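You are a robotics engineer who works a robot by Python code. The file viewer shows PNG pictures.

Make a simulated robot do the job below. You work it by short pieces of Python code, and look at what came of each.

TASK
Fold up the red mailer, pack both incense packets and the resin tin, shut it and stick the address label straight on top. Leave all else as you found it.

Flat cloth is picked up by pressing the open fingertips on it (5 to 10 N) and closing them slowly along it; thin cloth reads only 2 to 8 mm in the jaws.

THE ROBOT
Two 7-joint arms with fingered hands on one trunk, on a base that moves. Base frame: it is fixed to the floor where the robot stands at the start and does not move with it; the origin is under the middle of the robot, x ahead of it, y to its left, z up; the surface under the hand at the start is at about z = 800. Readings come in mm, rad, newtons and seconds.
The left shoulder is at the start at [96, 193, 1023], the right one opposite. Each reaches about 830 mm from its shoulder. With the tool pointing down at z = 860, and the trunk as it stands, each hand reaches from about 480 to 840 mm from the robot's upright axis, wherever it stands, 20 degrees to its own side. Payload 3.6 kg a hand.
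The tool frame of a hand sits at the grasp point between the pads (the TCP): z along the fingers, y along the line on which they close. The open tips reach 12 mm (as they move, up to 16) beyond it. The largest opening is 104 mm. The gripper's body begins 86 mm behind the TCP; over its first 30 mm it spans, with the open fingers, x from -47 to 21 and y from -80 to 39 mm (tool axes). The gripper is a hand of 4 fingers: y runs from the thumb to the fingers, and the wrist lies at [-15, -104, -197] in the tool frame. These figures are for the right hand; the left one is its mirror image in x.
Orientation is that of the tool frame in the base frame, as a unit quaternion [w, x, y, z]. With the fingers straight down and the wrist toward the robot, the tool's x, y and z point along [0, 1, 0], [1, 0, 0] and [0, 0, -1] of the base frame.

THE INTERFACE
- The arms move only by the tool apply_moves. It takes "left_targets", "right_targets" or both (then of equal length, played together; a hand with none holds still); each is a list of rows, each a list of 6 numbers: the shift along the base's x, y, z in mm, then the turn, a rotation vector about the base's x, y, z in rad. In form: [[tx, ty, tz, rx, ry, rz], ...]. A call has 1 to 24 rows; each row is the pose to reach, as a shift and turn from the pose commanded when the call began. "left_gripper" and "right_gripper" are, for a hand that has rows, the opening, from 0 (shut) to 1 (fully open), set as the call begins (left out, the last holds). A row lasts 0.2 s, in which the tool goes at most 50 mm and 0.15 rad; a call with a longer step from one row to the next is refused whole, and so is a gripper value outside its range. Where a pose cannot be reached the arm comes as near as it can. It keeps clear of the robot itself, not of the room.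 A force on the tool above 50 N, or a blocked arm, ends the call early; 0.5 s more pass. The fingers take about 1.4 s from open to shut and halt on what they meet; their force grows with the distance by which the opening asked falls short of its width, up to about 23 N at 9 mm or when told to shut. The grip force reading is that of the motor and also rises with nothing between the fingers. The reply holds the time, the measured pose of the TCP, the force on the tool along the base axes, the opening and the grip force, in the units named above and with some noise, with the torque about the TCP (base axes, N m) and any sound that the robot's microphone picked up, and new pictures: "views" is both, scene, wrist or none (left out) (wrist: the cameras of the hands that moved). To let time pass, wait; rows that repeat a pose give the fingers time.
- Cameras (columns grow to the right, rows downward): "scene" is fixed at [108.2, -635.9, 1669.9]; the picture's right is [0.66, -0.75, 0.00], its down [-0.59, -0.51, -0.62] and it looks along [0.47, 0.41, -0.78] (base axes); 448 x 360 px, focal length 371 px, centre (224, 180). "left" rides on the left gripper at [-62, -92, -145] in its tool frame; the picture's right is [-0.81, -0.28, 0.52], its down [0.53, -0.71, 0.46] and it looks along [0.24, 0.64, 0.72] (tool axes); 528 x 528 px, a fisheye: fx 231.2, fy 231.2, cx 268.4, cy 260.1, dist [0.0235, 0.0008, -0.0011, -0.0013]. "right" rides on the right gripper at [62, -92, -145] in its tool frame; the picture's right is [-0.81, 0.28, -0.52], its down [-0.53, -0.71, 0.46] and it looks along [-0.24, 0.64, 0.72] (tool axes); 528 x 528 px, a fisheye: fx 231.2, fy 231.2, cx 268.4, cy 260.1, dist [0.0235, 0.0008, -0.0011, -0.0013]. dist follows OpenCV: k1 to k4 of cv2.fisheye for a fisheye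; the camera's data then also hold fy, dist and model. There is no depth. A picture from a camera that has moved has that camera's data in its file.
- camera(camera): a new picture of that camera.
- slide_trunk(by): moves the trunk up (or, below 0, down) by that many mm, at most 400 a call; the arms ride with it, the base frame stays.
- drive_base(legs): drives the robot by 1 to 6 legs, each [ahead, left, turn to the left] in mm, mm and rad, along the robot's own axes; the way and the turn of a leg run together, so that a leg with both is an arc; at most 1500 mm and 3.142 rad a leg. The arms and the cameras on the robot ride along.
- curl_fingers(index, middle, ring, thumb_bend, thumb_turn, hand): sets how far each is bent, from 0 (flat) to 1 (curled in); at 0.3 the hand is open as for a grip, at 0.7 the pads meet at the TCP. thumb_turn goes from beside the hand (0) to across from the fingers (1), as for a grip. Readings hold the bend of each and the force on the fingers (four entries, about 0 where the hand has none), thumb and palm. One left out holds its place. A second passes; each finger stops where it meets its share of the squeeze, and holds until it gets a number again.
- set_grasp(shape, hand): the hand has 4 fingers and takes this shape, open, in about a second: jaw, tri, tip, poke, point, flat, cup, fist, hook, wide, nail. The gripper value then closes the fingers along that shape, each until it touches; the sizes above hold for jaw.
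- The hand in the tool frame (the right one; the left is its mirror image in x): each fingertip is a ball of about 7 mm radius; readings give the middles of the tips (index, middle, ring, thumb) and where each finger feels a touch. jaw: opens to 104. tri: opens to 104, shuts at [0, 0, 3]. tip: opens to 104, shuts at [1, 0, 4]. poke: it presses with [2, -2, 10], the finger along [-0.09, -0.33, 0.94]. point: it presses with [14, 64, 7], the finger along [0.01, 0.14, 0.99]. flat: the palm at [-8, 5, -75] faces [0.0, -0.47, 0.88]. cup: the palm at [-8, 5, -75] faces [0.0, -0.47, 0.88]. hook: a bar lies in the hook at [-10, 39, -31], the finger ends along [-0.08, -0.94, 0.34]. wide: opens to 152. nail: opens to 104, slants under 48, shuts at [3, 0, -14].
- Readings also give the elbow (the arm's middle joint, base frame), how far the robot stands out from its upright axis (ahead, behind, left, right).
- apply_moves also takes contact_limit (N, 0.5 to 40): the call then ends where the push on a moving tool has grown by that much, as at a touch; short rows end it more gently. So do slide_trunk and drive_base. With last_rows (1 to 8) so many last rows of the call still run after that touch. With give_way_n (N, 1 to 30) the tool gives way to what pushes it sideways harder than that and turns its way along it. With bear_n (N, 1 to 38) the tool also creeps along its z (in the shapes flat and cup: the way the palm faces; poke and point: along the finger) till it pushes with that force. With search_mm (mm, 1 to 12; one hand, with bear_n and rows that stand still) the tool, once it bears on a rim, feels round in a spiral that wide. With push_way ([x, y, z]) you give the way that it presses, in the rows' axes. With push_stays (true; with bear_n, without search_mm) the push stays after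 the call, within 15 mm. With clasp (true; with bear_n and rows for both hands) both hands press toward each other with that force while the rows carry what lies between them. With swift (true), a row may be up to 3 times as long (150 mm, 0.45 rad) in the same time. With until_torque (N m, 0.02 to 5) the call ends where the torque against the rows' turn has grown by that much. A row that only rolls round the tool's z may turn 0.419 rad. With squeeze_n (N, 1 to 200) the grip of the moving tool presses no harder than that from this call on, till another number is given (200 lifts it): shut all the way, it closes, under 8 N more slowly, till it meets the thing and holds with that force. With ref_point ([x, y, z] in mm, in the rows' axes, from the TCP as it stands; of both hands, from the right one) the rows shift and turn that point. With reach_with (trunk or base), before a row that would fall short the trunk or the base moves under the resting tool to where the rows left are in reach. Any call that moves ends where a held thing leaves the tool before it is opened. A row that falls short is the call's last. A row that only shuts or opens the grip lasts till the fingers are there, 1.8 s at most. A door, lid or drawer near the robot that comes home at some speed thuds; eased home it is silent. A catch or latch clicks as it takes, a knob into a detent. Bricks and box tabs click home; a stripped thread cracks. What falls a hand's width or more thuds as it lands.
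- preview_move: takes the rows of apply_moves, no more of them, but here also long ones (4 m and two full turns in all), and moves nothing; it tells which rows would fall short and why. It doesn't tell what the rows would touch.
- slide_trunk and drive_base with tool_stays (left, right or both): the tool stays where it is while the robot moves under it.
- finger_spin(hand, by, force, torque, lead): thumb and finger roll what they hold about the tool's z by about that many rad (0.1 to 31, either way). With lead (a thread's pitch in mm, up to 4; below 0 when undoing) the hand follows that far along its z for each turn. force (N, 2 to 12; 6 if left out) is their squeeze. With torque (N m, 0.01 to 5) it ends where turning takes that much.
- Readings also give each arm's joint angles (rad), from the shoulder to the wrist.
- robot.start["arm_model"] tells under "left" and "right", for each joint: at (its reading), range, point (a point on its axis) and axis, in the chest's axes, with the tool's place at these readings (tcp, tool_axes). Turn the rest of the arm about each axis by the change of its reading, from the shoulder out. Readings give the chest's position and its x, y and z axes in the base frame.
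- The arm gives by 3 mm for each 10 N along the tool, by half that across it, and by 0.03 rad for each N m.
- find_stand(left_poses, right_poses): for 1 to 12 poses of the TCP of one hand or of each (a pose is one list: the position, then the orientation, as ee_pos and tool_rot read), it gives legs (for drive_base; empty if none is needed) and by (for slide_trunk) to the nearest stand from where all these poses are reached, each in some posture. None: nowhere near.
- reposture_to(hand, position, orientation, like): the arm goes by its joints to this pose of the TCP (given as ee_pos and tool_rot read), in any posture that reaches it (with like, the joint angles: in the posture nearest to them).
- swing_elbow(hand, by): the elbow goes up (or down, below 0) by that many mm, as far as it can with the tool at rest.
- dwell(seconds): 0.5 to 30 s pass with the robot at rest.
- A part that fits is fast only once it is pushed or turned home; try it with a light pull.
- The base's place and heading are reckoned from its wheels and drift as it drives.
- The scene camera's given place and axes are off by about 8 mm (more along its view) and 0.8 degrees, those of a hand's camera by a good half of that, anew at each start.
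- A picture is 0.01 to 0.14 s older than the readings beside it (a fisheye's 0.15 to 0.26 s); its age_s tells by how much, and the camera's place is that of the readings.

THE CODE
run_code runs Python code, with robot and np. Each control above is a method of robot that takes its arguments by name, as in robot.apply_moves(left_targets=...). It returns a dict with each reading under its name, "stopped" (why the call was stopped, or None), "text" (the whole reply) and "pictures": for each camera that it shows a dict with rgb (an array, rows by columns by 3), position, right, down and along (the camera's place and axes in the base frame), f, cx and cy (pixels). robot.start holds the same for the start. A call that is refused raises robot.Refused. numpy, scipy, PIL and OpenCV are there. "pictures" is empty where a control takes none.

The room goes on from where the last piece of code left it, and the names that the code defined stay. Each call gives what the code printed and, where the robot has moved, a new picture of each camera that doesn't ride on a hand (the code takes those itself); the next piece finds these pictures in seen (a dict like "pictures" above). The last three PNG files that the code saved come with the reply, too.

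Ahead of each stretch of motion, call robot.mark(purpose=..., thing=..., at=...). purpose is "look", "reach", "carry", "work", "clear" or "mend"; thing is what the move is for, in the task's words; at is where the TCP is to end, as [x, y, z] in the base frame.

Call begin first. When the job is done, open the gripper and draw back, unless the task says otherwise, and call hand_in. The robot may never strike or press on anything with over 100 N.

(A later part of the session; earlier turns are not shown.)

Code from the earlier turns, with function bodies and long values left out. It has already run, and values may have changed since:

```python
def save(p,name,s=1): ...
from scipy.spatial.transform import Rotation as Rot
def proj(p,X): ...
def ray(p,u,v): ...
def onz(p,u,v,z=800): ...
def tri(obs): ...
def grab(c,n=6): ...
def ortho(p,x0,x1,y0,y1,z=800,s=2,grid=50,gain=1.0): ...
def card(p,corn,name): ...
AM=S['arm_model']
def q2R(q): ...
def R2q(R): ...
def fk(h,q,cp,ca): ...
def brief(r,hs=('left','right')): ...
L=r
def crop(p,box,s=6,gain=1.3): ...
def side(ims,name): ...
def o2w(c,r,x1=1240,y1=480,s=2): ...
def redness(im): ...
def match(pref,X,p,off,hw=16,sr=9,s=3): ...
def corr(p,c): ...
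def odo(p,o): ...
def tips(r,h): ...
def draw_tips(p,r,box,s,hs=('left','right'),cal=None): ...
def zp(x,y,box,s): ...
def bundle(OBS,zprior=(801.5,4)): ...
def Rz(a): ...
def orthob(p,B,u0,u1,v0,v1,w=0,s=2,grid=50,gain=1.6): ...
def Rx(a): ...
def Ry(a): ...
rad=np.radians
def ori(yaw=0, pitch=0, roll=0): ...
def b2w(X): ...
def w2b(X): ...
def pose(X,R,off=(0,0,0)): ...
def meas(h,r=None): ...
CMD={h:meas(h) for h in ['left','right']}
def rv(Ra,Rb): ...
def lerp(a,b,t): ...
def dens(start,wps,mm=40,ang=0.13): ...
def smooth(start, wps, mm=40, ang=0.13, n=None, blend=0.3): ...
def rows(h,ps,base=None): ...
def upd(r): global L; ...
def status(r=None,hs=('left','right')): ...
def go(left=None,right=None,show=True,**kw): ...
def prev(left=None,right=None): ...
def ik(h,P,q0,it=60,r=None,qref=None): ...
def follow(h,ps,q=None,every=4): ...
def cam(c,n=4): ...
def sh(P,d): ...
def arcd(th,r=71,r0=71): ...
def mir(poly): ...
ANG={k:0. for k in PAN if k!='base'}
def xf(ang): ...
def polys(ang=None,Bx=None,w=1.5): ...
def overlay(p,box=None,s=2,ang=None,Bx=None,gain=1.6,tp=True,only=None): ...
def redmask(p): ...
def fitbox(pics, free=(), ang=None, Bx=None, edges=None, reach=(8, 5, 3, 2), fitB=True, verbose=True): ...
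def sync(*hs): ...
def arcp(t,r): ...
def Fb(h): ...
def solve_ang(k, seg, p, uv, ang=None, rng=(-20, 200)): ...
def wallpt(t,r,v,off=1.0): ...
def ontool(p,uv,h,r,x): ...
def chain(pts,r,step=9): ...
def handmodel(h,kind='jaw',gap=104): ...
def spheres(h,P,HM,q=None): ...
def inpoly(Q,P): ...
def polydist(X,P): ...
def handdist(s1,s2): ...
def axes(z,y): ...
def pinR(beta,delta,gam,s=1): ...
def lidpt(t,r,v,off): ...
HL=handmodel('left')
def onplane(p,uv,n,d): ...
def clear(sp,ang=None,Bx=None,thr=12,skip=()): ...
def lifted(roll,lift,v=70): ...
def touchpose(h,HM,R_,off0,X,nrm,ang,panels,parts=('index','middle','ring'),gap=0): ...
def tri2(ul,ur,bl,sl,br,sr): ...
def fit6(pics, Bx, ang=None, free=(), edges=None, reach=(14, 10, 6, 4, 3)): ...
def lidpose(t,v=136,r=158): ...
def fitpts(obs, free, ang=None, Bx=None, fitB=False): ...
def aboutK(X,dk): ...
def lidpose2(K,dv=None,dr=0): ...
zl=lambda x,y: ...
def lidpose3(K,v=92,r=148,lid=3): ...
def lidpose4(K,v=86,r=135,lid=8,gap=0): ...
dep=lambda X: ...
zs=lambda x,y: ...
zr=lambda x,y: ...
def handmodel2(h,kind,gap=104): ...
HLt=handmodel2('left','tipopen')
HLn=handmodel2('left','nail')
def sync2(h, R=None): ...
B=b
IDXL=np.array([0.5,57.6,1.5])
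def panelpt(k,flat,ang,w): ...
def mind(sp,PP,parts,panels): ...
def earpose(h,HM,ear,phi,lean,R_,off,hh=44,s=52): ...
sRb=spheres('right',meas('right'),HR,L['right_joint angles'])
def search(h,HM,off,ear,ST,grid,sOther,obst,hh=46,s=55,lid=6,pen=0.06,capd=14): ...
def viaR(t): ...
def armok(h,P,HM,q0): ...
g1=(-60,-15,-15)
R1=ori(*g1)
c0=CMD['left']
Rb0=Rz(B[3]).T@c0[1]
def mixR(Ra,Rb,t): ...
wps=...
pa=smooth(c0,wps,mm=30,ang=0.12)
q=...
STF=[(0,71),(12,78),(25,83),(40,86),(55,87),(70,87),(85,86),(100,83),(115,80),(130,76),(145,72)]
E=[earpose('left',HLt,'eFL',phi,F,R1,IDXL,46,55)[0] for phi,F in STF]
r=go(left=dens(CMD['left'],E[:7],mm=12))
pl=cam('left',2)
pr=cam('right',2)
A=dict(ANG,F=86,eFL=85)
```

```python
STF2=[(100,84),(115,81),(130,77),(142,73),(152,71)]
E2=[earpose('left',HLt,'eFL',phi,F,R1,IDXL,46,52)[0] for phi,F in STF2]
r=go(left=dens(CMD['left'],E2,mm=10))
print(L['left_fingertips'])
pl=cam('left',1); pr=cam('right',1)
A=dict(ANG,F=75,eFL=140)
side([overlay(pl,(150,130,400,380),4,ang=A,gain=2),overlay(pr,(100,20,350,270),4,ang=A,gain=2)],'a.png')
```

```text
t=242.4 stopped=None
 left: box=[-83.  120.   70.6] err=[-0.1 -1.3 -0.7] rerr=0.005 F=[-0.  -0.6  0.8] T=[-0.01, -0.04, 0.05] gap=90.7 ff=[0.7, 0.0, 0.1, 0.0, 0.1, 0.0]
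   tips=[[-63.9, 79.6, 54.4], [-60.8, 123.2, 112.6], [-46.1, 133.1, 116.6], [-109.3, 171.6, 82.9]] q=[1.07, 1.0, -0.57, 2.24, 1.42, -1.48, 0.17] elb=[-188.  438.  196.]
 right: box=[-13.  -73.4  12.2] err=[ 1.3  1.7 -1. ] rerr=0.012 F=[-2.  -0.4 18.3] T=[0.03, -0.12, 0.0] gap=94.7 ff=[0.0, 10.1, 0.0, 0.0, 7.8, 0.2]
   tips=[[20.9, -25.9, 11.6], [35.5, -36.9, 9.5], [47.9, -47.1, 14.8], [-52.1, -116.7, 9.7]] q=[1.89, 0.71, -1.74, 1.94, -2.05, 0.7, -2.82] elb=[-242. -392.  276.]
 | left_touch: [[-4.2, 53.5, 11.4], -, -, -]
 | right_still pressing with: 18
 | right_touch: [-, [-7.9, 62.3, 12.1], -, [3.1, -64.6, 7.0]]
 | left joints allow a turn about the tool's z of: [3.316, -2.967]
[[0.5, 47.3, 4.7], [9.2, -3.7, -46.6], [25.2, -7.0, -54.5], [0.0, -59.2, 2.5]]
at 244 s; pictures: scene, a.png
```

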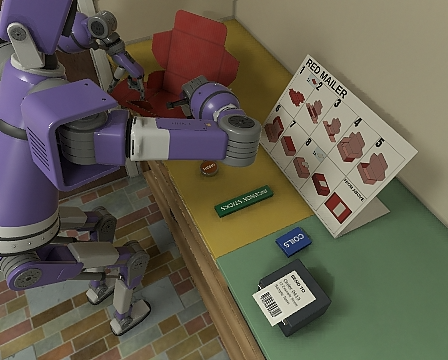

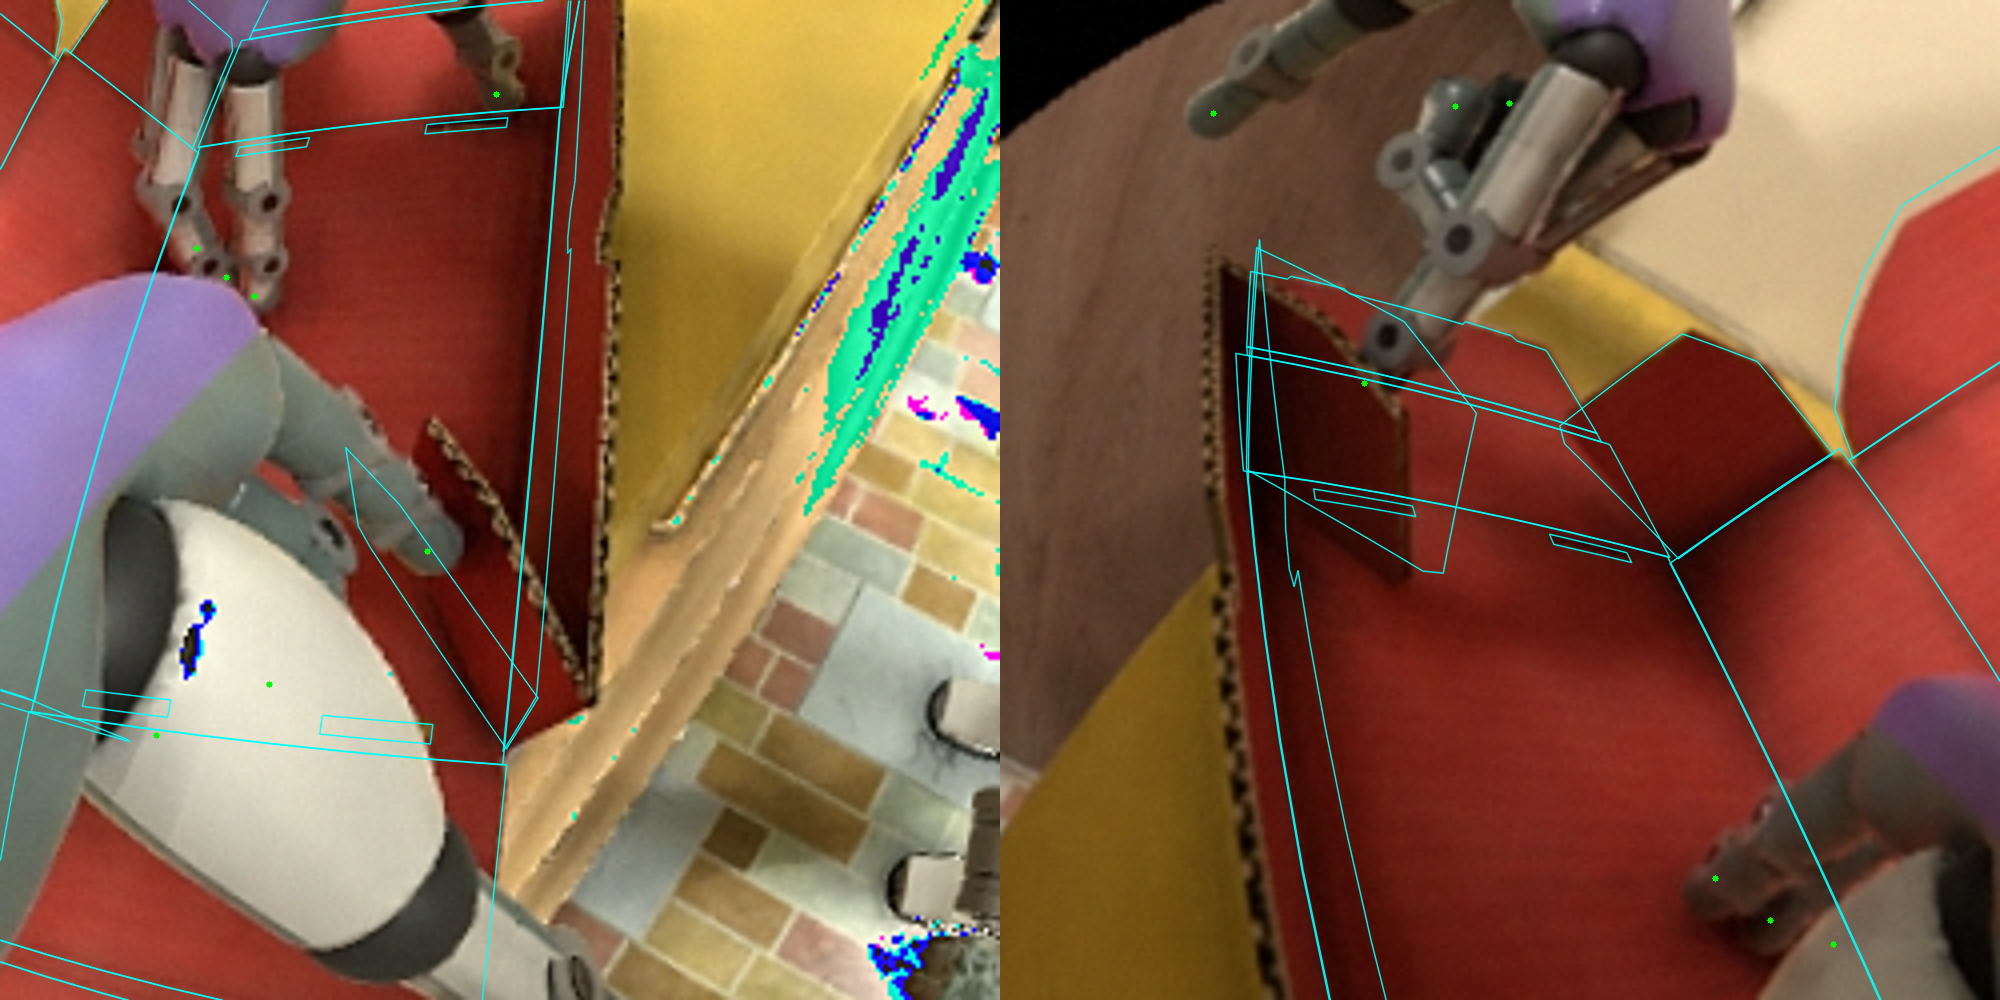

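```python
STF3=[(142,76),(128,83),(112,88),(96,90),(80,90),(62,88),(50,86)]
E3=[earpose('left',HLt,'eFL',phi,F,R1,IDXL,46,52)[0] for phi,F in STF3]
robot.mark(purpose='clear',thing='front-left ear of the red mailer',at=E3[-1][0].tolist())
r=go(left=dens(CMD['left'],E3,mm=14))
print(L['left_fingertips'])
for i in range(6):
    t=robot.preview_move(left_targets=[[0,0,0,0,0,0.]])['text']; print(t.split('\n')[1][-130:])
pl=cam('left',3); pr=cam('right',3)
a,b=fitbox([pl,pr],free=('F','K','lid','eKL','dL','eFL'),ang=dict(ANG,F=76,eFL=78))
side([overlay(pl,(150,130,400,380),4,ang=a,Bx=b,gain=1.9),overlay(pr,(100,20,350,270),4,ang=a,Bx=b,gain=1.9)],'a.png')
```

```text
t=247.3 stopped=None
 left: box=[-68.2 200.8  66.8] err=[ 0.2 -2.5  1.4] rerr=0.003 F=[-0.3 -0.1  0.1] T=[-0.03, 0.02, 0.02] gap=95.3 ff=[0.1, 0.0, 0.0, 0.1, 0.0, 0.1]
   tips=[[-47.0, 154.1, 49.5], [-45.9, 204.0, 108.8], [-31.2, 213.8, 112.8], [-94.3, 252.5, 79.2]] q=[0.87, 1.28, -0.41, 2.15, 1.62, -1.32, -0.11] elb=[-232.  490.  250.]
 right: box=[-13.9 -73.5  13.5] err=[0.5 1.5 0.3] rerr=0.011 F=[ 0.5 -0.7 17.3] T=[-0.02, -0.07, -0.02] gap=93.6 ff=[0.0, 8.9, 0.0, 0.0, 8.9, 0.0]
   tips=[[20.1, -26.1, 13.0], [34.7, -37.1, 10.8], [47.1, -47.3, 16.2], [-52.6, -117.3, 10.6]] q=[1.89, 0.71, -1.74, 1.94, -2.05, 0.7, -2.82] elb=[-242. -394.  279.]
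 | right_still pressing with: 18
 | right_touch: [-, [-7.9, 61.8, 10.7], -, [4.8, -65.1, 8.3]]
 | left joints allow a turn about the tool's z of: [3.142, -2.967]
[[-0.4, 54.0, 4.3], [9.2, -3.7, -46.6], [25.2, -7.0, -54.5], [0.0, -59.2, 2.5]]
 last pose, as now bent (base frame): [[669.0, 303.0, 848.0], [662.0, 352.0, 908.0], [675.0, 364.0, 912.0], [606.0, 392.0, 878.0]]
 last pose, as now bent (base frame): [[669.0, 303.0, 848.0], [662.0, 352.0, 908.0], [675.0, 364.0, 912.0], [606.0, 392.0, 878.0]]
 last pose, as now bent (base frame): [[669.0, 303.0, 848.0], [662.0, 352.0, 908.0], [675.0, 364.0, 912.0], [606.0, 392.0, 878.0]]
 last pose, as now bent (base frame): [[669.0, 303.0, 848.0], [662.0, 352.0, 908.0], [675.0, 364.0, 912.0], [606.0, 392.0, 878.0]]
 last pose, as now bent (base frame): [[669.0, 303.0, 848.0], [662.0, 352.0, 908.0], [675.0, 364.0, 912.0], [606.0, 392.0, 878.0]]
 last pose, as now bent (base frame): [[669.0, 303.0, 848.0], [662.0, 352.0, 908.0], [675.0, 364.0, 912.0], [606.0, 392.0, 878.0]]
n [96, 123] med 0.36 B [736.5961 154.5459 800.       0.1889] {'F': np.float64(73.2), 'K': np.float64(62.8), 'lid': np.float64(6.8), 'eKL': np.float64(85.9), 'dL': np.float64(45.5), 'eFL': np.float64(85.4)}
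at 253 s; pictures: scene, a.png
```

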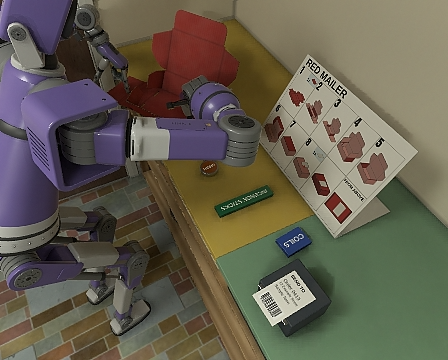

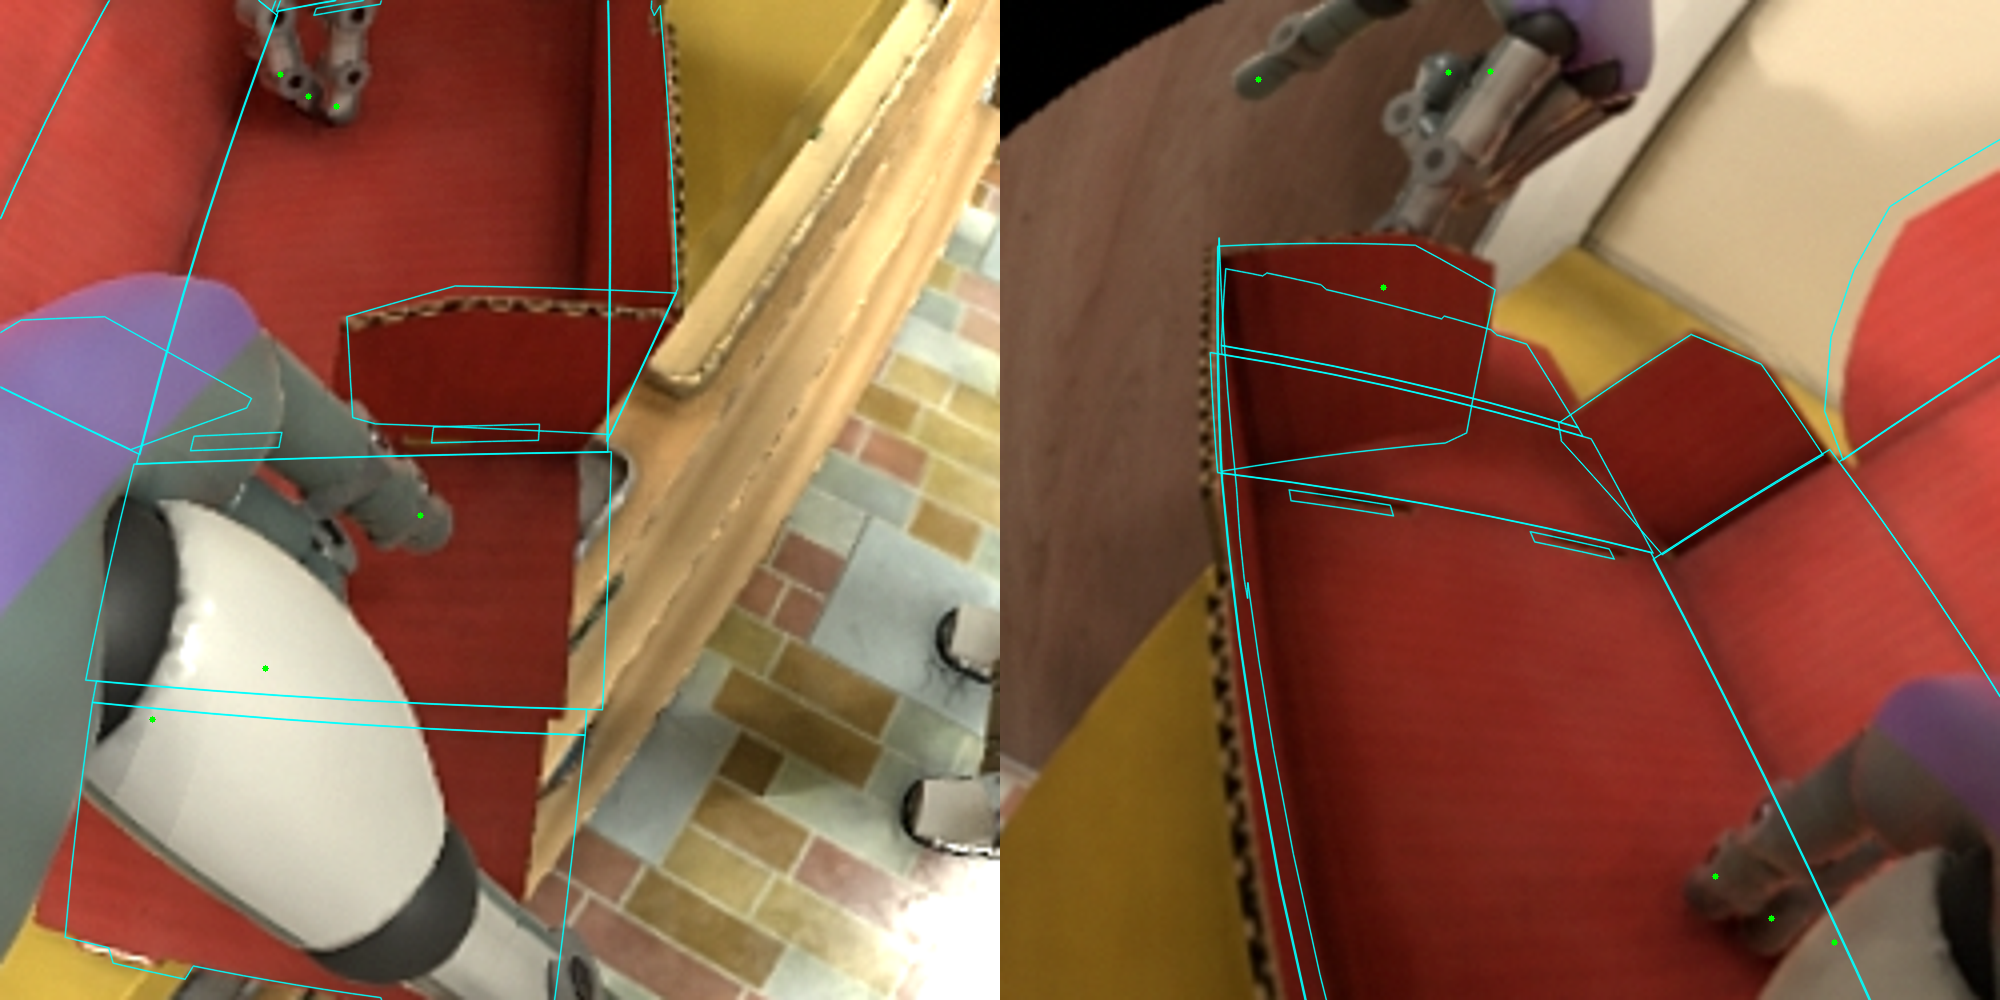

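```python
A=dict(ANG,F=69,eFL=80)
side([overlay(pl,(150,130,400,380),4,ang=A,gain=1.9),overlay(pr,(100,20,350,270),4,ang=A,gain=1.9)],'a.png')
obs=[(pl,'eFL',(-140.5,160),zp(478,302,(150,130),4)),(pl,'eFL',(-127.5,183),zp(345,323,(150,130),4)),(pl,'F',(-145.5,113),zp(678,315,(150,130),4)),
(pr,'eFL',(-127.5,183),zp(495,264,(100,20),4)),(pr,'eFL',(-140.5,160),zp(410,232,(100,20),4)),(pr,'F',(-145.5,113),zp(212,248,(100,20),4)),
(pr,'eKL',(127.5,183),zp(690,334,(100,20),4)),(pr,'eKL',(140.5,160),zp(762,364,(100,20),4)),(pr,'eKL',(78,180),zp(560,428,(100,20),4))]
a,b=fitpts(obs,('F','eFL','K','eKL'),A)
```

```text
{'F': 65.7, 'eFL': 82.6, 'K': 65.3, 'eKL': 78.9}  [-4.  -1.2 -0.5 -0.4  1.5 -1.  -0.5 -1.2 -1.  -1.7 -0.8 -1.1 -0.2 -0.8  0.2 -0.7  0.8  0.8]
at 253 s; pictures: a.png
```

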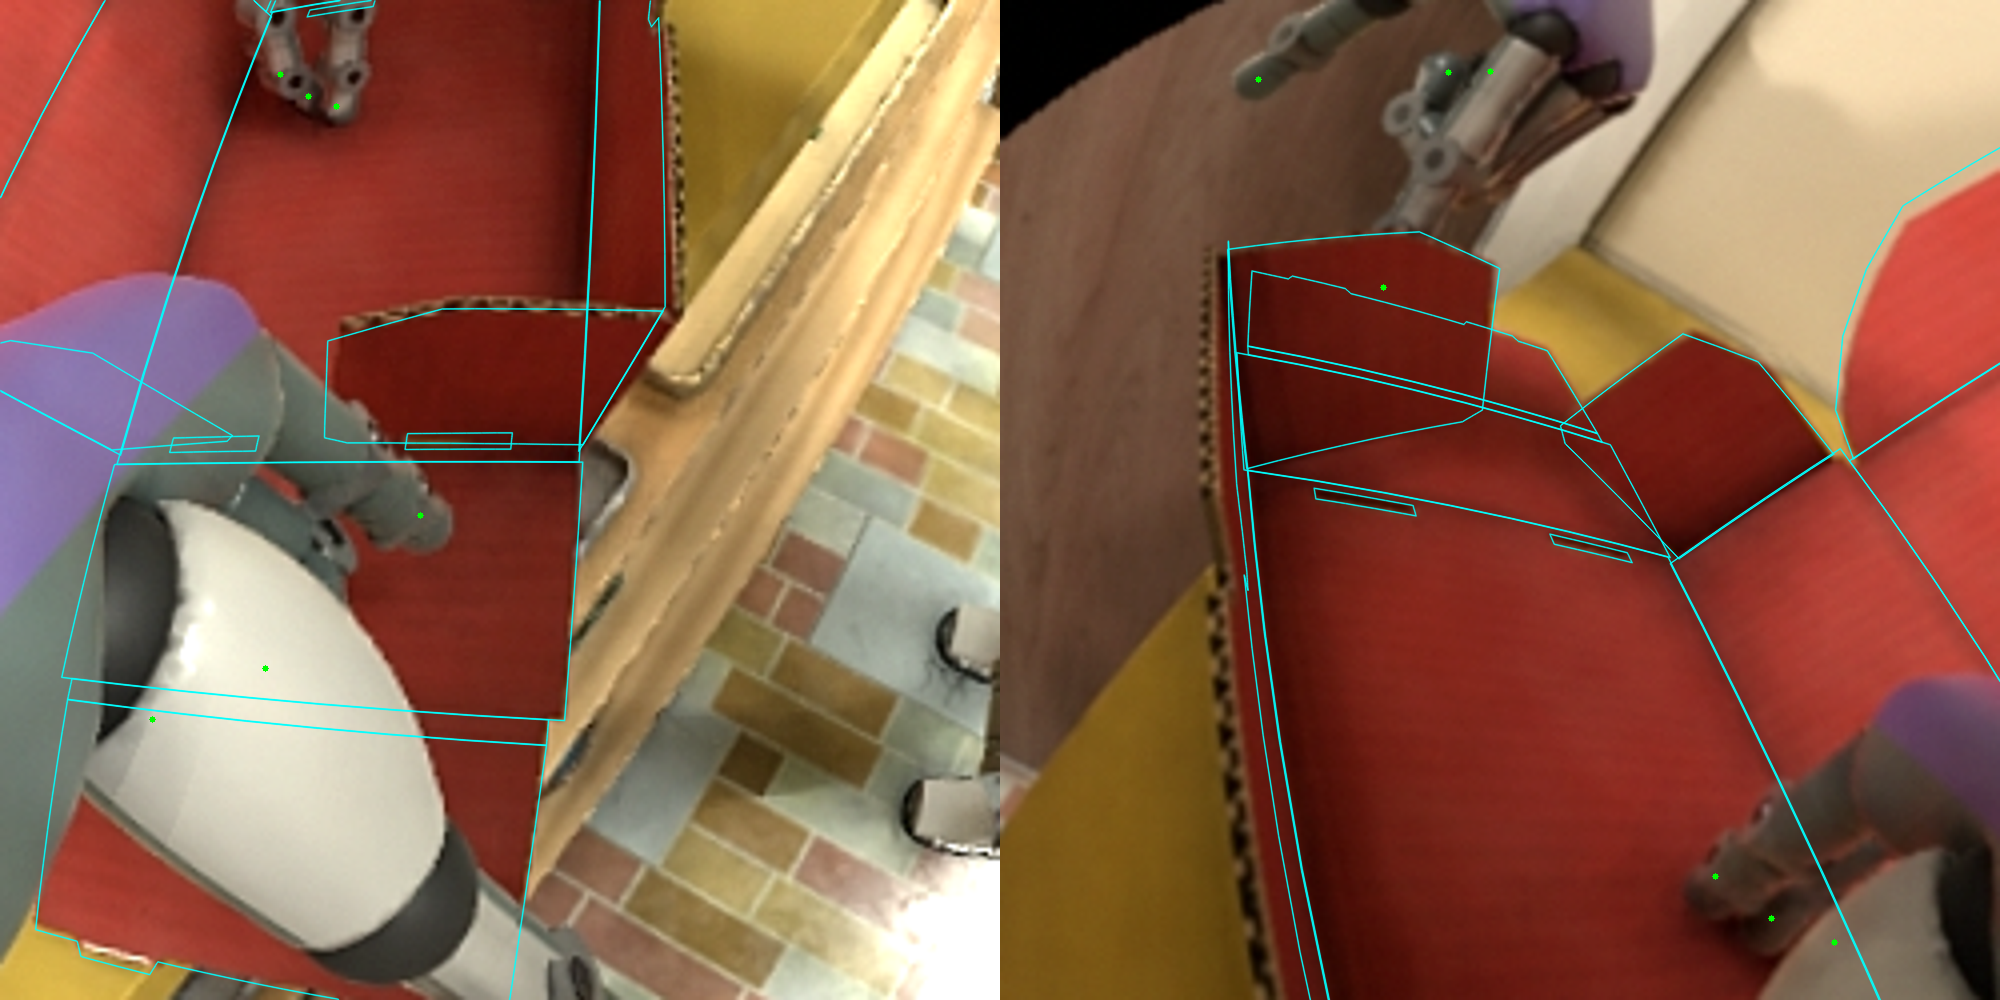

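```python
ANG.update(F=66,K=65.5,eFL=82.5,eKL=79,lid=2.5,dL=47)
NP=np.array([-3,0,-14.])
def earpt(ear,lean,hh=48,s=55):
    A=dict(ANG); A[ear[1]]=lean; sg=1 if ear[1]=='K' else -1; sv=1 if ear[2]=='L' else -1
    return panelpt(ear,(sg*(74.5+hh),sv*(113+s)),A,1.2),A
for g in [(-80,0,35),(-75,0,25),(-85,0,25),(-70,5,30),(-80,10,30),(-80,-10,30)]:
    print(g); q=np.array(L['left_joint angles'])
    for ear,lean in [('eFL',66),('eFL',82),('eKL',65.5),('eKL',82)]:
        X,A=earpt(ear,lean); P=pose(X,ori(*g),NP)
        q,e,dh,dw=armok('left',P,HLn,q); sp=spheres('left',P,HLn,q)
        print('  ',ear,lean,X.round(0),'e',round(e),q.round(1),dh,dw,clear(sp,A,thr=16),handdist(sp,sRb))
```

```text
(-80, 0, 35)
   eFL 66 [-44. 120.  67.] e 10 [ 0.8  1.2 -0.6  2.5  0.5 -0.9 -0.2] 89 118 middle-eFL:3 (99, 'index', 'index')
   eFL 82 [-27. 120.  56.] e 0 [ 0.8  1.2 -0.6  2.5  0.5 -0.9 -0.2] 90 121 middle-eFL:2 (91, 'index', 'index')
   eKL 65.5 [ 45. 123.  67.] e 0 [ 1.   1.1 -0.7  2.2  0.8 -0.9 -0.4] 71 120 middle-eKL:2 ring-eKL:13 (88, 'index', 'middle')
   eKL 82 [ 28. 123.  56.] e 0 [ 0.9  1.1 -0.7  2.3  0.7 -0.9 -0.3] 77 121 middle-eKL:0 ring-eKL:10 ring-dL:15 (86, 'index', 'middle')
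(-75, 0, 25)
   eFL 66 [-44. 120.  67.] e 0 [ 0.8  1.1 -0.5  2.5  0.7 -1.1 -0.1] 88 122 middle-eFL:2 ring-eFL:14 (96, 'index', 'index')
   eFL 82 [-27. 120.  56.] e 0 [ 0.8  1.1 -0.6  2.4  0.7 -1.1 -0.2] 89 125 middle-eFL:2 (89, 'index', 'index')
   eKL 65.5 [ 45. 123.  67.] e 0 [ 1.   1.  -0.6  2.2  0.9 -1.1 -0.3] 74 127 middle-eKL:0 ring-eKL:11 (90, 'index', 'middle')
   eKL 82 [ 28. 123.  56.] e 0 [ 0.9  1.  -0.6  2.2  0.9 -1.  -0.3] 79 127 middle-eKL:-3 ring-eKL:7 ring-dL:10 (86, 'index', 'middle')
(-85, 0, 25)
   eFL 66 [-44. 120.  67.] e 0 [ 0.8  1.2 -0.5  2.5  0.9 -1.  -0.4] 88 118 middle-eFL:3 ring-eFL:15 (101, 'index', 'index')
   eFL 82 [-27. 120.  56.] e 0 [ 0.8  1.1 -0.5  2.4  0.9 -1.  -0.4] 87 122 middle-eFL:3 (93, 'index', 'index')
   eKL 65.5 [ 45. 123.  67.] e 0 [ 1.   1.  -0.6  2.1  1.1 -1.  -0.6] 73 126 middle-eKL:1 ring-eKL:11 (90, 'index', 'middle')
   eKL 82 [ 28. 123.  56.] e 0 [ 0.9  1.1 -0.6  2.2  1.1 -1.  -0.6] 77 125 middle-eKL:-2 ring-eKL:7 ring-dL:11 palm-dL:15 (88, 'index', 'middle')
(-70, 5, 30)
   eFL 66 [-44. 120.  67.] e 10 [ 0.7  1.2 -0.6  2.5  0.5 -1.   0. ] 92 119 middle-eFL:2 ring-eFL:15 (98, 'index', 'index')
   eFL 82 [-27. 120.  56.] e 0 [ 0.7  1.2 -0.6  2.5  0.5 -0.9  0. ] 93 122 middle-eFL:2 (91, 'index', 'index')
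   eKL 65.5 [ 45. 123.  67.] e 0 [ 0.9  1.1 -0.6  2.3  0.7 -0.9 -0.2] 73 122 middle-eKL:1 ring-eKL:12 (92, 'index', 'middle')
   eKL 82 [ 28. 123.  56.] e 0 [ 0.9  1.1 -0.6  2.3  0.7 -0.9 -0.1] 80 122 middle-eKL:-2 ring-eKL:9 ring-dL:11 (88, 'index', 'middle')
(-80, 10, 30)
   eFL 66 [-44. 120.  67.] e 0 [ 0.5  1.3 -0.4  2.5  0.8 -0.7 -0.3] 108 115 middle-eFL:2 ring-eFL:15 (106, 'index', 'palm')
   eFL 82 [-27. 120.  56.] e 0 [ 0.6  1.2 -0.4  2.4  0.8 -0.6 -0.4] 104 118 middle-eFL:1 (99, 'index', 'index')
   eKL 65.5 [ 45. 123.  67.] e 0 [ 0.9  1.2 -0.6  2.2  1.1 -0.7 -0.6] 77 118 middle-eKL:1 ring-eKL:13 (96, 'index', 'middle')
   eKL 82 [ 28. 123.  56.] e 0 [ 0.8  1.2 -0.6  2.2  1.  -0.7 -0.6] 84 118 middle-eKL:-2 ring-eKL:9 ring-dL:12 (94, 'index', 'middle')
(-80, -10, 30)
   eFL 66 [-44. 120.  67.] e 4 [ 1.   1.  -0.7  2.5  0.6 -1.3 -0.1] 79 129 middle-eFL:4 ring-eFL:16 (93, 'index', 'index')
   eFL 82 [-27. 120.  56.] e 0 [ 0.9  1.  -0.7  2.5  0.6 -1.3 -0.2] 81 130 middle-eFL:4 (85, 'index', 'index')
   eKL 65.5 [ 45. 123.  67.] e 0 [ 1.1  1.  -0.7  2.2  0.8 -1.2 -0.3] 72 131 middle-eKL:2 ring-eKL:12 (84, 'index', 'middle')
   eKL 82 [ 28. 123.  56.] e 0 [ 1.   1.  -0.7  2.3  0.7 -1.2 -0.3] 75 131 middle-eKL:0 ring-eKL:8 ring-dL:13 (81, 'index', 'middle')
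at 253 s; pictures: none, as the robot has not moved
```

```python
print(np.round(AM['left']['range'],2).tolist())
THL=np.array([-1.7,-30.4,-15.])
HLf=dict(HLn,index=HLt['index'])     # nail thumb, straight index
def wingA(S,th,sd='L',share=0.5):
    return dict(ANG,**{'S'+sd:S,'P'+sd:th*share,'I'+sd:th*(1-share)})
def ilpt(S,th,u,s,d,sd='L'):
    A=wingA(S,th,sd); sv=1 if sd=='L' else -1
    return panelpt('I'+sd,(u,sv*(194.5+s)),A,1.2-d),A
def forkpose(S,th,yaw,roll,u=-45,s=56,gapI=0.5,d=9.):
    X,A=ilpt(S,th,u,s,d); Rs,ts=xf(A)['SL']
    def f(p):
        R_=ori(yaw,p,roll); I=X+R_@(IDXL-THL); return (Rs.T@(I-ts))[2]-1.2-8.8-gapI
    from scipy.optimize import brentq
    p=brentq(f,-75,60); R_=ori(yaw,p,roll)
    return pose(X,R_,THL),A,p,X,X+R_@(IDXL-THL)
for yaw,roll in [(-65,0),(-75,10),(-75,25),(-85,15)]:
    print(yaw,roll); q=np.array(L['left_joint angles'])
    for S,th in [(0,0),(0,20),(0,40),(0,60),(0,75),(15,70)]:
        P,A,p,X,I=forkpose(S,th,yaw,roll)
        q,e,dh,dw=armok('left',P,HLf,q); sp=spheres('left',P,HLf,q)
        print('  ',S,th,'p',round(p),X.round(0),I.round(0),'e',round(e),q.round(1),dh,dw,clear(sp,A,thr=8))
```

```text
[[-1.15, 2.97], [-0.4, 2.57], [-2.57, 2.57], [0.03, 2.51], [-2.86, 2.86], [-2.01, 2.01], [-3.0, 3.0]]
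-65 0
   0 0 p 22 [-45. 250.  -8.] [ -6. 172.  10.] e 0 [-0.3  1.5  0.2  2.   2.8 -0.3 -1.9] 36 97 index-table:2 index-SL:1 thumb-IL:-5 forearm-handle:36
   0 20 p 9 [-45. 250.  13.] [ -5. 170.  11.] e 0 [-0.5  1.5  0.5  2.1  1.9 -0.4 -0.8] 43 102 index-table:2 index-SL:1 thumb-IL:-4 forearm-handle:43
   0 40 p -4 [-45. 243.  33.] [ -6. 165.  10.] e 0 [-0.5  1.7  0.6  2.2  1.5 -0.6 -0.3] 64 94 index-table:2 index-SL:1 thumb-IL:-5
   0 60 p -14 [-45. 229.  48.] [ -9. 157.  10.] e 0 [-0.5  1.9  0.6  2.2  1.5 -0.7 -0. ] 93 94 index-table:2 index-SL:1 thumb-IL:-3 thenar-IL:8
   0 75 p -21 [-45. 216.  57.] [-11. 148.  10.] e 0 [-0.5  2.   0.6  2.2  1.5 -0.8  0.1] 115 101 index-table:2 index-SL:1 thumb-IL:-1 thenar-IL:7
   15 70 p -32 [-45. 204.  80.] [-15. 145.  19.] e 0 [-0.5  2.2  0.7  2.1  1.6 -0.9  0.1] 156 123 index-eFL:3 index-SL:1 ring-IL:8 thumb-IL:0 thenar-IL:7
-75 10
   0 0 p 22 [-45. 250.  -8.] [-23. 166.  10.] e 0 [-0.4  1.5  0.2  2.   2.8 -0.4 -2.1] 36 98 index-table:2 index-SL:1 thumb-IL:-5 forearm-handle:36
   0 20 p 9 [-45. 250.  13.] [-19. 164.  10.] e 0 [-0.7  1.5  0.7  2.2  1.8 -0.4 -1. ] 50 103 index-table:2 index-SL:1 thumb-IL:-4
   0 40 p -4 [-45. 243.  33.] [-17. 161.  10.] e 0 [-0.7  1.6  0.8  2.2  1.3 -0.6 -0.4] 73 95 index-table:2 index-SL:1 thumb-IL:-5
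   0 60 p -15 [-45. 229.  48.] [-16. 154.  10.] e 0 [-0.7  1.8  0.8  2.3  1.2 -0.8 -0.1] 99 91 index-table:2 index-SL:1 thumb-IL:-4
   0 75 p -21 [-45. 216.  57.] [-15. 146.  10.] e 0 [-0.7  1.9  0.8  2.3  1.2 -0.9  0.1] 107 95 index-table:2 index-eFL:5 index-SL:1 thumb-IL:-1 thenar-IL:8
   15 70 p -34 [-45. 204.  80.] [-16. 145.  18.] e 0 [-0.6  2.2  0.9  2.2  1.3 -1.1  0.2] 137 112 index-eFL:-6 index-SL:1 thumb-IL:-2 thenar-IL:8
-75 25
   0 0 p 23 [-45. 250.  -8.] [-28. 164.  10.] e 10 [ 2.4  1.7 -2.6  2.1  2.9 -0.3 -2.4] 60 117 index-table:2 index-SL:1 thumb-IL:-5
   0 20 p 8 [-45. 250.  13.] [-18. 165.  10.] e 0 [ 0.2  1.7 -0.5  2.3  2.9  0.1 -2.2] 69 98 index-table:2 index-SL:1 thumb-IL:-4
   0 40 p -6 [-45. 243.  33.] [-11. 163.  10.] e 0 [-0.2  2.2 -0.1  2.4  2.9  0.5 -1.8] 122 121 index-table:2 index-SL:1 thumb-IL:-4
   0 60 p -18 [-45. 229.  48.] [ -5. 159.  10.] e 14 [-0.2  2.6 -0.2  2.4  2.9  0.6 -1.5] 168 178 index-table:2 index-SL:1 thumb-IL:-4
   0 75 p -25 [-45. 216.  57.] [ -3. 152.  11.] e 34 [-0.2  2.6 -0.2  2.4  2.9  0.6 -1.5] 167 178 index-table:2 index-eFL:2 index-SL:1 thumb-IL:-4 thenar-IL:7 palm-eFL:3
   15 70 p -37 [-45. 204.  80.] [ -0. 153.  21.] e 65 [-0.1  2.6 -0.3  2.4  2.9  0.5 -1.5] 168 181 index-eFL:-6 index-SL:1 thumb-IL:-4 thenar-IL:8 palm-eFL:5
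-85 15
   0 0 p 22 [-45. 250.  -8.] [-40. 163.  10.] e 0 [ 0.1  1.5 -0.3  2.   2.9 -0.5 -2.3] 27 90 index-table:2 index-SL:1 thumb-IL:-5 forearm-handle:27
   0 20 p 9 [-45. 250.  13.] [-34. 161.  10.] e 0 [-0.   1.8 -0.2  2.1  2.8 -0.2 -2. ] 49 96 index-table:2 index-SL:1 thumb-IL:-5
   0 40 p -5 [-45. 243.  33.] [-29. 157.  10.] e 0 [-0.1  2.2 -0.1  2.3  2.8  0.1 -1.8] 104 119 index-table:2 index-SL:1 thumb-IL:-5
   0 60 p -16 [-45. 229.  48.] [-26. 151.  10.] e 0 [-0.2  2.6 -0.1  2.3  2.9  0.2 -1.5] 169 181 index-table:2 index-SL:1 thumb-IL:-4 thenar-IL:8
   0 75 p -22 [-45. 216.  57.] [-24. 143.  10.] e 18 [-0.2  2.6 -0.1  2.3  2.9  0.2 -1.5] 168 181 index-table:2 index-eFL:6 index-SL:1 thumb-IL:-1 thenar-IL:7
   15 70 p -35 [-45. 204.  80.] [-21. 143.  18.] e 49 [-0.1  2.6 -0.2  2.3  2.9  0.1 -1.5] 164 184 index-eFL:-9 index-SL:1 middle-eFL:1 thumb-IL:-2 thenar-IL:7 palm-eFL:8
at 253 s; pictures: none, as the robot has not moved
```

```python
from scipy.optimize import brentq
IDX2=np.array([-6,59,3.])
HLf=dict(HLn,index=HL['index'])
def thumbtouch(S,th,R_,u,s,h='left',HM=None,off=None,sd='L',part=('thumb',)):
    HM=HM or HLf; off=THL if off is None else off
    X,A=ilpt(S,th,u,s,0,sd); n=ilpt(S,th,u,s,1,sd)[0]-X; PP=polys(A,None,1.2)
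    def f(d):
        v=np.vstack(list(spheres(h,pose(X+n*d,R_,off),{k:HM[k] for k in part}).values())); return (polydist(v[:,:3],PP['I'+sd])-v[:,3]).min()-0.8
    d=40.
    for _ in range(12): d-=f(d)
    return pose(X+n*d,R_,off),A,X+n*d
def forkp(S,th,yaw,roll,u,s,gapI=1.5):
    def f(p):
        R_=ori(yaw,p,roll); P,A,X=thumbtouch(S,th,R_,u,s); Rs,ts=xf(A)['SL']; return (Rs.T@(X+R_@(IDX2-THL)-ts))[2]-2.0-7.5-gapI
    return brentq(f,-60,45,xtol=0.2)
def planB(yaw,roll,u=-42):
    W=[]
    for S,th,s in [(0,0,57),(0,15,57),(0,30,56),(0,45,55),(0,60,54),(0,72,53)]:
        p=forkp(S,th,yaw,roll,u,s); W.append((S,th,s,p))
    W+=[(10,72,52,-4),(20,73,51,12),(32,77,50,16),(45,84,48,14),(55,92,46,10)]
    out=[]
    for S,th,s,p in W: out.append((*thumbtouch(S,th,ori(yaw,p,roll),u,s),p))
    return out
for yaw,roll in [(-55,0),(-60,-10),(-62,0)]:
    print(yaw,roll); PBs=planB(yaw,roll)
    X0=PBs[0][2]; Re=ori(yaw,PBs[0][3]+5,roll); hd=np.array([np.cos(rad(yaw)),np.sin(rad(yaw)),0])
    ent=[pose(X0-hd*32+[0,0,40],ori(yaw,15,roll),THL),pose(X0-hd*32+[0,0,-4],Re,THL),pose(X0+[0,0,-4],Re,THL)]
    path=[(P,ANG) for P in dens(CMD['left'],ent,mm=25,ang=0.15)]+[(P,A) for P,A,_,_ in PBs]
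    q=np.array(L['left_joint angles'])
    for P,A in path:
        q,e,dh,dw=armok('left',P,HLf,q); sp=spheres('left',P,HLf,q)
        print('  ',round(A['SL']),round(A['PL']*2),w2b(P[0]+P[1]@THL).round(0),w2b(P[0]+P[1]@IDX2).round(0),'e',round(e),q.round(1),dh,dw,clear(sp,A,thr=6))
```

```text
0 [-68. 258.  44.] [-25. 179.  31.] e 0 [ 0.5  1.8 -0.5  2.2  1.9 -0.3 -0.5] 61 102 
   0 0 [-64. 268.  29.] [-18. 190.  26.] e 0 [ 0.7  1.8 -0.8  2.2  2.1 -0.2 -0.9] 52 105 
   0 0 [-60. 278.  14.] [-12. 201.  20.] e 0 [ 1.3  1.7 -1.5  2.2  2.6 -0.1 -1.5] 47 106 
   0 0 [-61. 278.  -0.] [-13. 203.  19.] e 0 [ 2.3  1.8 -2.5  2.1  2.9 -0.3 -1.9] 59 107 thumb-IL:6
   0 0 [-61. 278. -15.] [-15. 206.  17.] e 21 [ 2.4  1.9 -2.6  2.1  2.9 -0.4 -1.9] 79 111 
   0 0 [-60. 278. -30.] [-18. 210.  15.] e 48 [ 2.5  2.1 -2.6  2.   2.9 -0.5 -2. ] 93 117 index-table:6 index-IL:4 middle-IL:-4
   0 0 [-51. 265. -30.] [ -9. 197.  15.] e 53 [ 2.5  2.  -2.6  2.1  2.9 -0.5 -2. ] 88 117 index-table:6 index-PL:5 index-IL:4 middle-table:-2 middle-IL:-4 ring-table:2 ring-IL:2
   0 0 [-42. 252. -30.] [  0. 184.  15.] e 58 [ 2.5  2.  -2.6  2.1  2.9 -0.4 -1.9] 83 117 index-table:6 index-SL:4 index-PL:5 middle-table:-2 middle-IL:-4 ring-table:2 ring-IL:0 thumb-IL:3 thenar-IL:-1
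   0 0 [-42. 252. -26.] [  2. 181.  12.] e 45 [ 2.5  1.9 -2.6  2.1  2.9 -0.3 -1.9] 71 114 index-table:3 index-SL:1 index-PL:3 middle-table:0 middle-IL:-2 ring-table:4 ring-IL:3 thumb-IL:0 thenar-IL:-4
   0 15 [-42. 256.  -8.] [  6. 180.  11.] e 6 [ 2.4  1.7 -2.6  2.1  2.9 -0.2 -1.8] 49 108 index-table:2 index-SL:1 index-PL:3 middle-IL:-2 ring-IL:0 thumb-IL:0 thenar-IL:-3
   0 30 [-42. 254.  11.] [  7. 177.  11.] e 0 [ 1.7  1.6 -1.8  2.1  1.6 -0.2 -0.4] 48 103 index-table:2 index-SL:1 index-PL:5 middle-IL:-2 ring-IL:-3 thumb-IL:0 thenar-IL:-1
   0 45 [-42. 246.  30.] [  6. 170.  11.] e 0 [ 1.8  1.5 -1.7  2.2  1.3 -0.6 -0.1] 62 98 index-table:3 index-SL:1 middle-IL:1 ring-IL:-3 thumb-IL:0 thenar-IL:2
   0 60 [-42. 232.  45.] [  3. 160.  11.] e 0 [ 1.8  1.4 -1.6  2.2  1.3 -0.9  0.1] 75 93 index-table:3 index-SL:1 middle-IL:4 ring-IL:-1 thumb-IL:0 thenar-IL:4
   0 72 [-42. 220.  52.] [  1. 151.  11.] e 0 [ 1.9  1.3 -1.6  2.2  1.3 -1.   0.2] 76 92 index-table:3 index-SL:1 ring-IL:0 thumb-IL:0 thenar-IL:4
   10 72 [-42. 208.  69.] [  5. 133.  44.] e 0 [ 1.8  1.5 -1.6  2.3  1.3 -0.8  0.2] 85 93 index-eKL:6 middle-IL:6 ring-IL:-1 thumb-IL:0
   20 73 [-42. 194.  82.] [  7. 117.  83.] e 0 [ 1.8  1.6 -1.6  2.3  1.2 -0.5  0.1] 85 100 middle-IL:3 ring-IL:2 thumb-IL:0
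   32 77 [-42. 172.  95.] [  7.  95. 103.] e 0 [ 1.8  1.6 -1.6  2.4  1.1 -0.4  0.3] 91 98 middle-IL:2 thumb-IL:0
   45 84 [-42. 144. 101.] [  7.  67. 105.] e 0 [ 1.8  1.5 -1.6  2.4  1.  -0.5  0.5] 98 93 middle-IL:4 thumb-IL:0
   55 92 [-42. 123.  99.] [ 7. 46. 97.] e 0 [ 1.8  1.3 -1.6  2.4  1.  -0.7  0.5] 75 92 thumb-IL:0
-60 -10
   0 0 [-73. 241.  70.] [-40. 161.  42.] e 0 [ 0.6  1.5 -0.3  2.2  1.7 -1.  -0.3] 58 101 
   0 0 [-68. 254.  52.] [-31. 173.  36.] e 0 [ 0.4  1.7 -0.4  2.1  2.  -0.6 -0.6] 50 99 
   0 0 [-63. 267.  34.] [-23. 185.  29.] e 0 [ 0.6  1.7 -0.7  2.1  2.4 -0.4 -1. ] 35 92  forearm-handle:35
   0 0 [-58. 279.  16.] [-15. 199.  22.] e 0 [ 0.8  1.7 -1.   2.   2.8 -0.4 -1.6] 20 82  forearm-handle:20
   0 0 [-58. 280.   1.] [-15. 202.  20.] e 0 [ 2.4  1.7 -2.5  1.9  2.9 -0.5 -1.7] 27 83 thumb-IL:5 forearm-handle:27
   0 0 [-58. 280. -13.] [-14. 206.  17.] e 22 [ 2.5  1.8 -2.6  2.   2.9 -0.5 -1.8] 48 89 
   0 0 [-58. 279. -28.] [-15. 211.  14.] e 47 [ 2.5  1.9 -2.6  2.   2.9 -0.6 -1.8] 67 89 index-table:5 index-IL:4 middle-IL:-4
   0 0 [-50. 265. -28.] [ -7. 197.  14.] e 52 [ 2.5  1.9 -2.6  2.   2.9 -0.6 -1.8] 64 97 index-table:5 index-PL:4 index-IL:4 middle-table:-4 middle-IL:-5 ring-table:-3 ring-IL:-1
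   0 0 [-42. 252. -28.] [  1. 183.  14.] e 56 [ 2.5  1.9 -2.6  2.   2.9 -0.5 -1.8] 59 100 index-table:5 index-SL:4 index-PL:4 middle-table:-4 middle-IL:-5 ring-table:-3 ring-IL:-4 thumb-IL:4 thenar-IL:-1
   0 0 [-42. 252. -24.] [  2. 179.  11.] e 43 [ 2.5  1.8 -2.6  2.   2.9 -0.5 -1.7] 46 97 index-table:2 index-SL:1 index-PL:3 middle-table:-2 middle-IL:-3 ring-table:0 ring-IL:-2 thumb-IL:0 thenar-IL:-2
   0 15 [-42. 255.  -4.] [  2. 176.  11.] e 3 [ 2.4  1.6 -2.6  2.   2.9 -0.4 -1.6] 23 87 index-table:2 index-SL:1 index-PL:6 middle-IL:-2 ring-IL:-3 thumb-IL:0 thenar-IL:1 forearm-handle:23
   0 30 [-42. 251.  16.] [ -1. 170.  11.] e 0 [ 2.4  1.5 -2.4  2.   2.1 -0.5 -0.8] 30 94 index-table:3 index-SL:1 middle-IL:1 ring-IL:-2 thumb-IL:0 thenar-IL:3 forearm-handle:30
   0 45 [-42. 243.  32.] [ -5. 162.  11.] e 0 [ 2.5  1.4 -2.4  2.1  1.8 -0.6 -0.4] 46 93 index-table:3 index-SL:1 middle-IL:3 ring-IL:-1 thumb-IL:0 thenar-IL:4
   0 60 [-42. 231.  45.] [ -9. 153.  11.] e 0 [ 2.5  1.3 -2.4  2.1  1.8 -0.7 -0.2] 67 92 index-table:3 index-SL:1 ring-IL:1 thumb-IL:0 thenar-IL:4
   0 72 [-42. 218.  53.] [-12. 143.  11.] e 0 [ 2.5  1.2 -2.4  2.   1.8 -0.8 -0.1] 84 95 index-table:3 index-SL:1 ring-IL:3 thumb-IL:0 thenar-IL:4
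   10 72 [-42. 208.  69.] [ -5. 127.  45.] e 0 [ 2.6  1.4 -2.4  2.1  1.8 -0.7 -0.2] 75 92 index-eFL:4 middle-IL:5 ring-IL:-2 thumb-IL:0
   20 73 [-42. 194.  82.] [  0. 113.  84.] e 0 [ 2.6  1.5 -2.4  2.2  1.9 -0.5 -0.4] 65 97 middle-IL:2 ring-IL:-4 thumb-IL:0
   32 77 [-42. 172.  95.] [  1.  91. 103.] e 0 [ 2.6  1.5 -2.4  2.2  1.8 -0.4 -0.3] 75 96 middle-IL:0 ring-IL:2 thumb-IL:0
   45 84 [-42. 144. 101.] [  1.  64. 106.] e 0 [ 2.6  1.4 -2.4  2.3  1.6 -0.4 -0. ] 93 92 middle-IL:1 ring-IL:5 thumb-IL:0
   55 92 [-42. 123.  99.] [-0. 41. 97.] e 0 [ 2.6  1.3 -2.4  2.3  1.5 -0.4  0.2] 111 93 middle-IL:5 thumb-IL:0
-62 0
   0 0 [-73. 241.  70.] [-40. 161.  42.] e 0 [ 0.6  1.5 -0.3  2.2  1.7 -1.  -0.3] 63 100 
   0 0 [-68. 254.  51.] [-32. 172.  35.] e 0 [ 0.4  1.7 -0.4  2.2  1.9 -0.5 -0.5] 59 100 
   0 0 [-63. 267.  33.] [-25. 184.  27.] e 0 [ 0.6  1.7 -0.7  2.1  2.2 -0.3 -1. ] 46 103 
   0 0 [-57. 280.  14.] [-18. 197.  20.] e 0 [ 1.   1.7 -1.2  2.1  2.8 -0.3 -1.7] 35 95  forearm-handle:35
   0 0 [-57. 280.  -0.] [-19. 200.  19.] e 0 [ 2.3  1.7 -2.4  2.   2.9 -0.4 -1.9] 41 93 thumb-IL:5 forearm-handle:41
   0 0 [-57. 280. -15.] [-21. 203.  17.] e 21 [ 2.4  1.9 -2.6  2.   2.9 -0.5 -2. ] 59 97 
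   0 0 [-57. 280. -30.] [-23. 207.  14.] e 47 [ 2.5  2.  -2.6  2.   2.9 -0.6 -2. ] 74 97 index-table:5 index-IL:4 middle-IL:-4
   0 0 [-50. 266. -30.] [-16. 193.  14.] e 52 [ 2.5  1.9 -2.6  2.   2.9 -0.6 -2. ] 71 104 index-table:5 index-SL:5 index-PL:4 index-IL:4 middle-table:-2 middle-IL:-4 ring-table:2 ring-IL:0
   0 0 [-42. 252. -30.] [ -8. 179.  14.] e 57 [ 2.5  1.9 -2.6  2.   2.9 -0.5 -2. ] 68 106 index-table:5 index-SL:4 middle-table:-2 middle-IL:-4 ring-table:2 ring-IL:0 thumb-IL:3 thenar-IL:-1
   0 0 [-42. 252. -26.] [ -7. 176.  11.] e 44 [ 2.5  1.8 -2.6  2.   2.9 -0.4 -1.9] 56 103 index-table:2 index-SL:1 index-PL:6 middle-table:0 middle-IL:-2 ring-table:4 ring-IL:3 thumb-IL:0 thenar-IL:-4
   0 15 [-42. 256.  -6.] [ -4. 175.  11.] e 4 [ 2.4  1.6 -2.6  2.   2.9 -0.3 -1.9] 36 98 index-table:2 index-SL:1 middle-IL:0 ring-IL:2 thumb-IL:0 thenar-IL:-1 forearm-handle:36
   0 30 [-42. 253.  12.] [ -3. 171.  11.] e 0 [ 2.1  1.6 -2.2  2.1  1.9 -0.3 -0.8] 41 102 index-table:3 index-SL:1 middle-IL:1 ring-IL:1 thumb-IL:0 thenar-IL:0 forearm-handle:41
   0 45 [-42. 245.  30.] [ -4. 164.  11.] e 0 [ 2.2  1.5 -2.1  2.2  1.5 -0.6 -0.3] 58 96 index-table:3 index-SL:1 middle-IL:4 ring-IL:2 thumb-IL:0 thenar-IL:2
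   0 60 [-42. 232.  45.] [ -6. 155.  11.] e 0 [ 2.2  1.4 -2.1  2.2  1.4 -0.8 -0.1] 77 91 index-table:3 index-SL:1 ring-IL:4 thumb-IL:0 thenar-IL:4
   0 72 [-42. 219.  52.] [ -8. 146.  11.] e 0 [ 2.2  1.3 -2.   2.2  1.4 -0.9  0. ] 88 91 index-table:3 index-SL:1 ring-IL:6 thumb-IL:0 thenar-IL:4
   10 72 [-42. 208.  69.] [ -5. 128.  44.] e 0 [ 2.2  1.4 -2.   2.2  1.4 -0.7 -0. ] 86 92 index-eFL:4 ring-IL:4 thumb-IL:0
   20 73 [-42. 194.  82.] [ -3. 111.  83.] e 0 [ 2.2  1.6 -2.   2.3  1.5 -0.5 -0.2] 79 99 middle-IL:5 ring-IL:2 thumb-IL:0
   32 77 [-42. 172.  95.] [ -3.  89. 103.] e 0 [ 2.2  1.5 -2.   2.3  1.4 -0.4 -0.1] 86 97 middle-IL:4 thumb-IL:0
   45 84 [-42. 144. 101.] [ -3.  62. 105.] e 0 [ 2.2  1.4 -2.   2.4  1.2 -0.5  0.2] 97 92 middle-IL:4 thumb-IL:0
   55 92 [-42. 123.  99.] [-3. 40. 97.] e 0 [ 2.2  1.3 -2.   2.3  1.1 -0.5  0.4] 89 91 thumb-IL:0
at 253 s; pictures: none, as the robot has not moved
```

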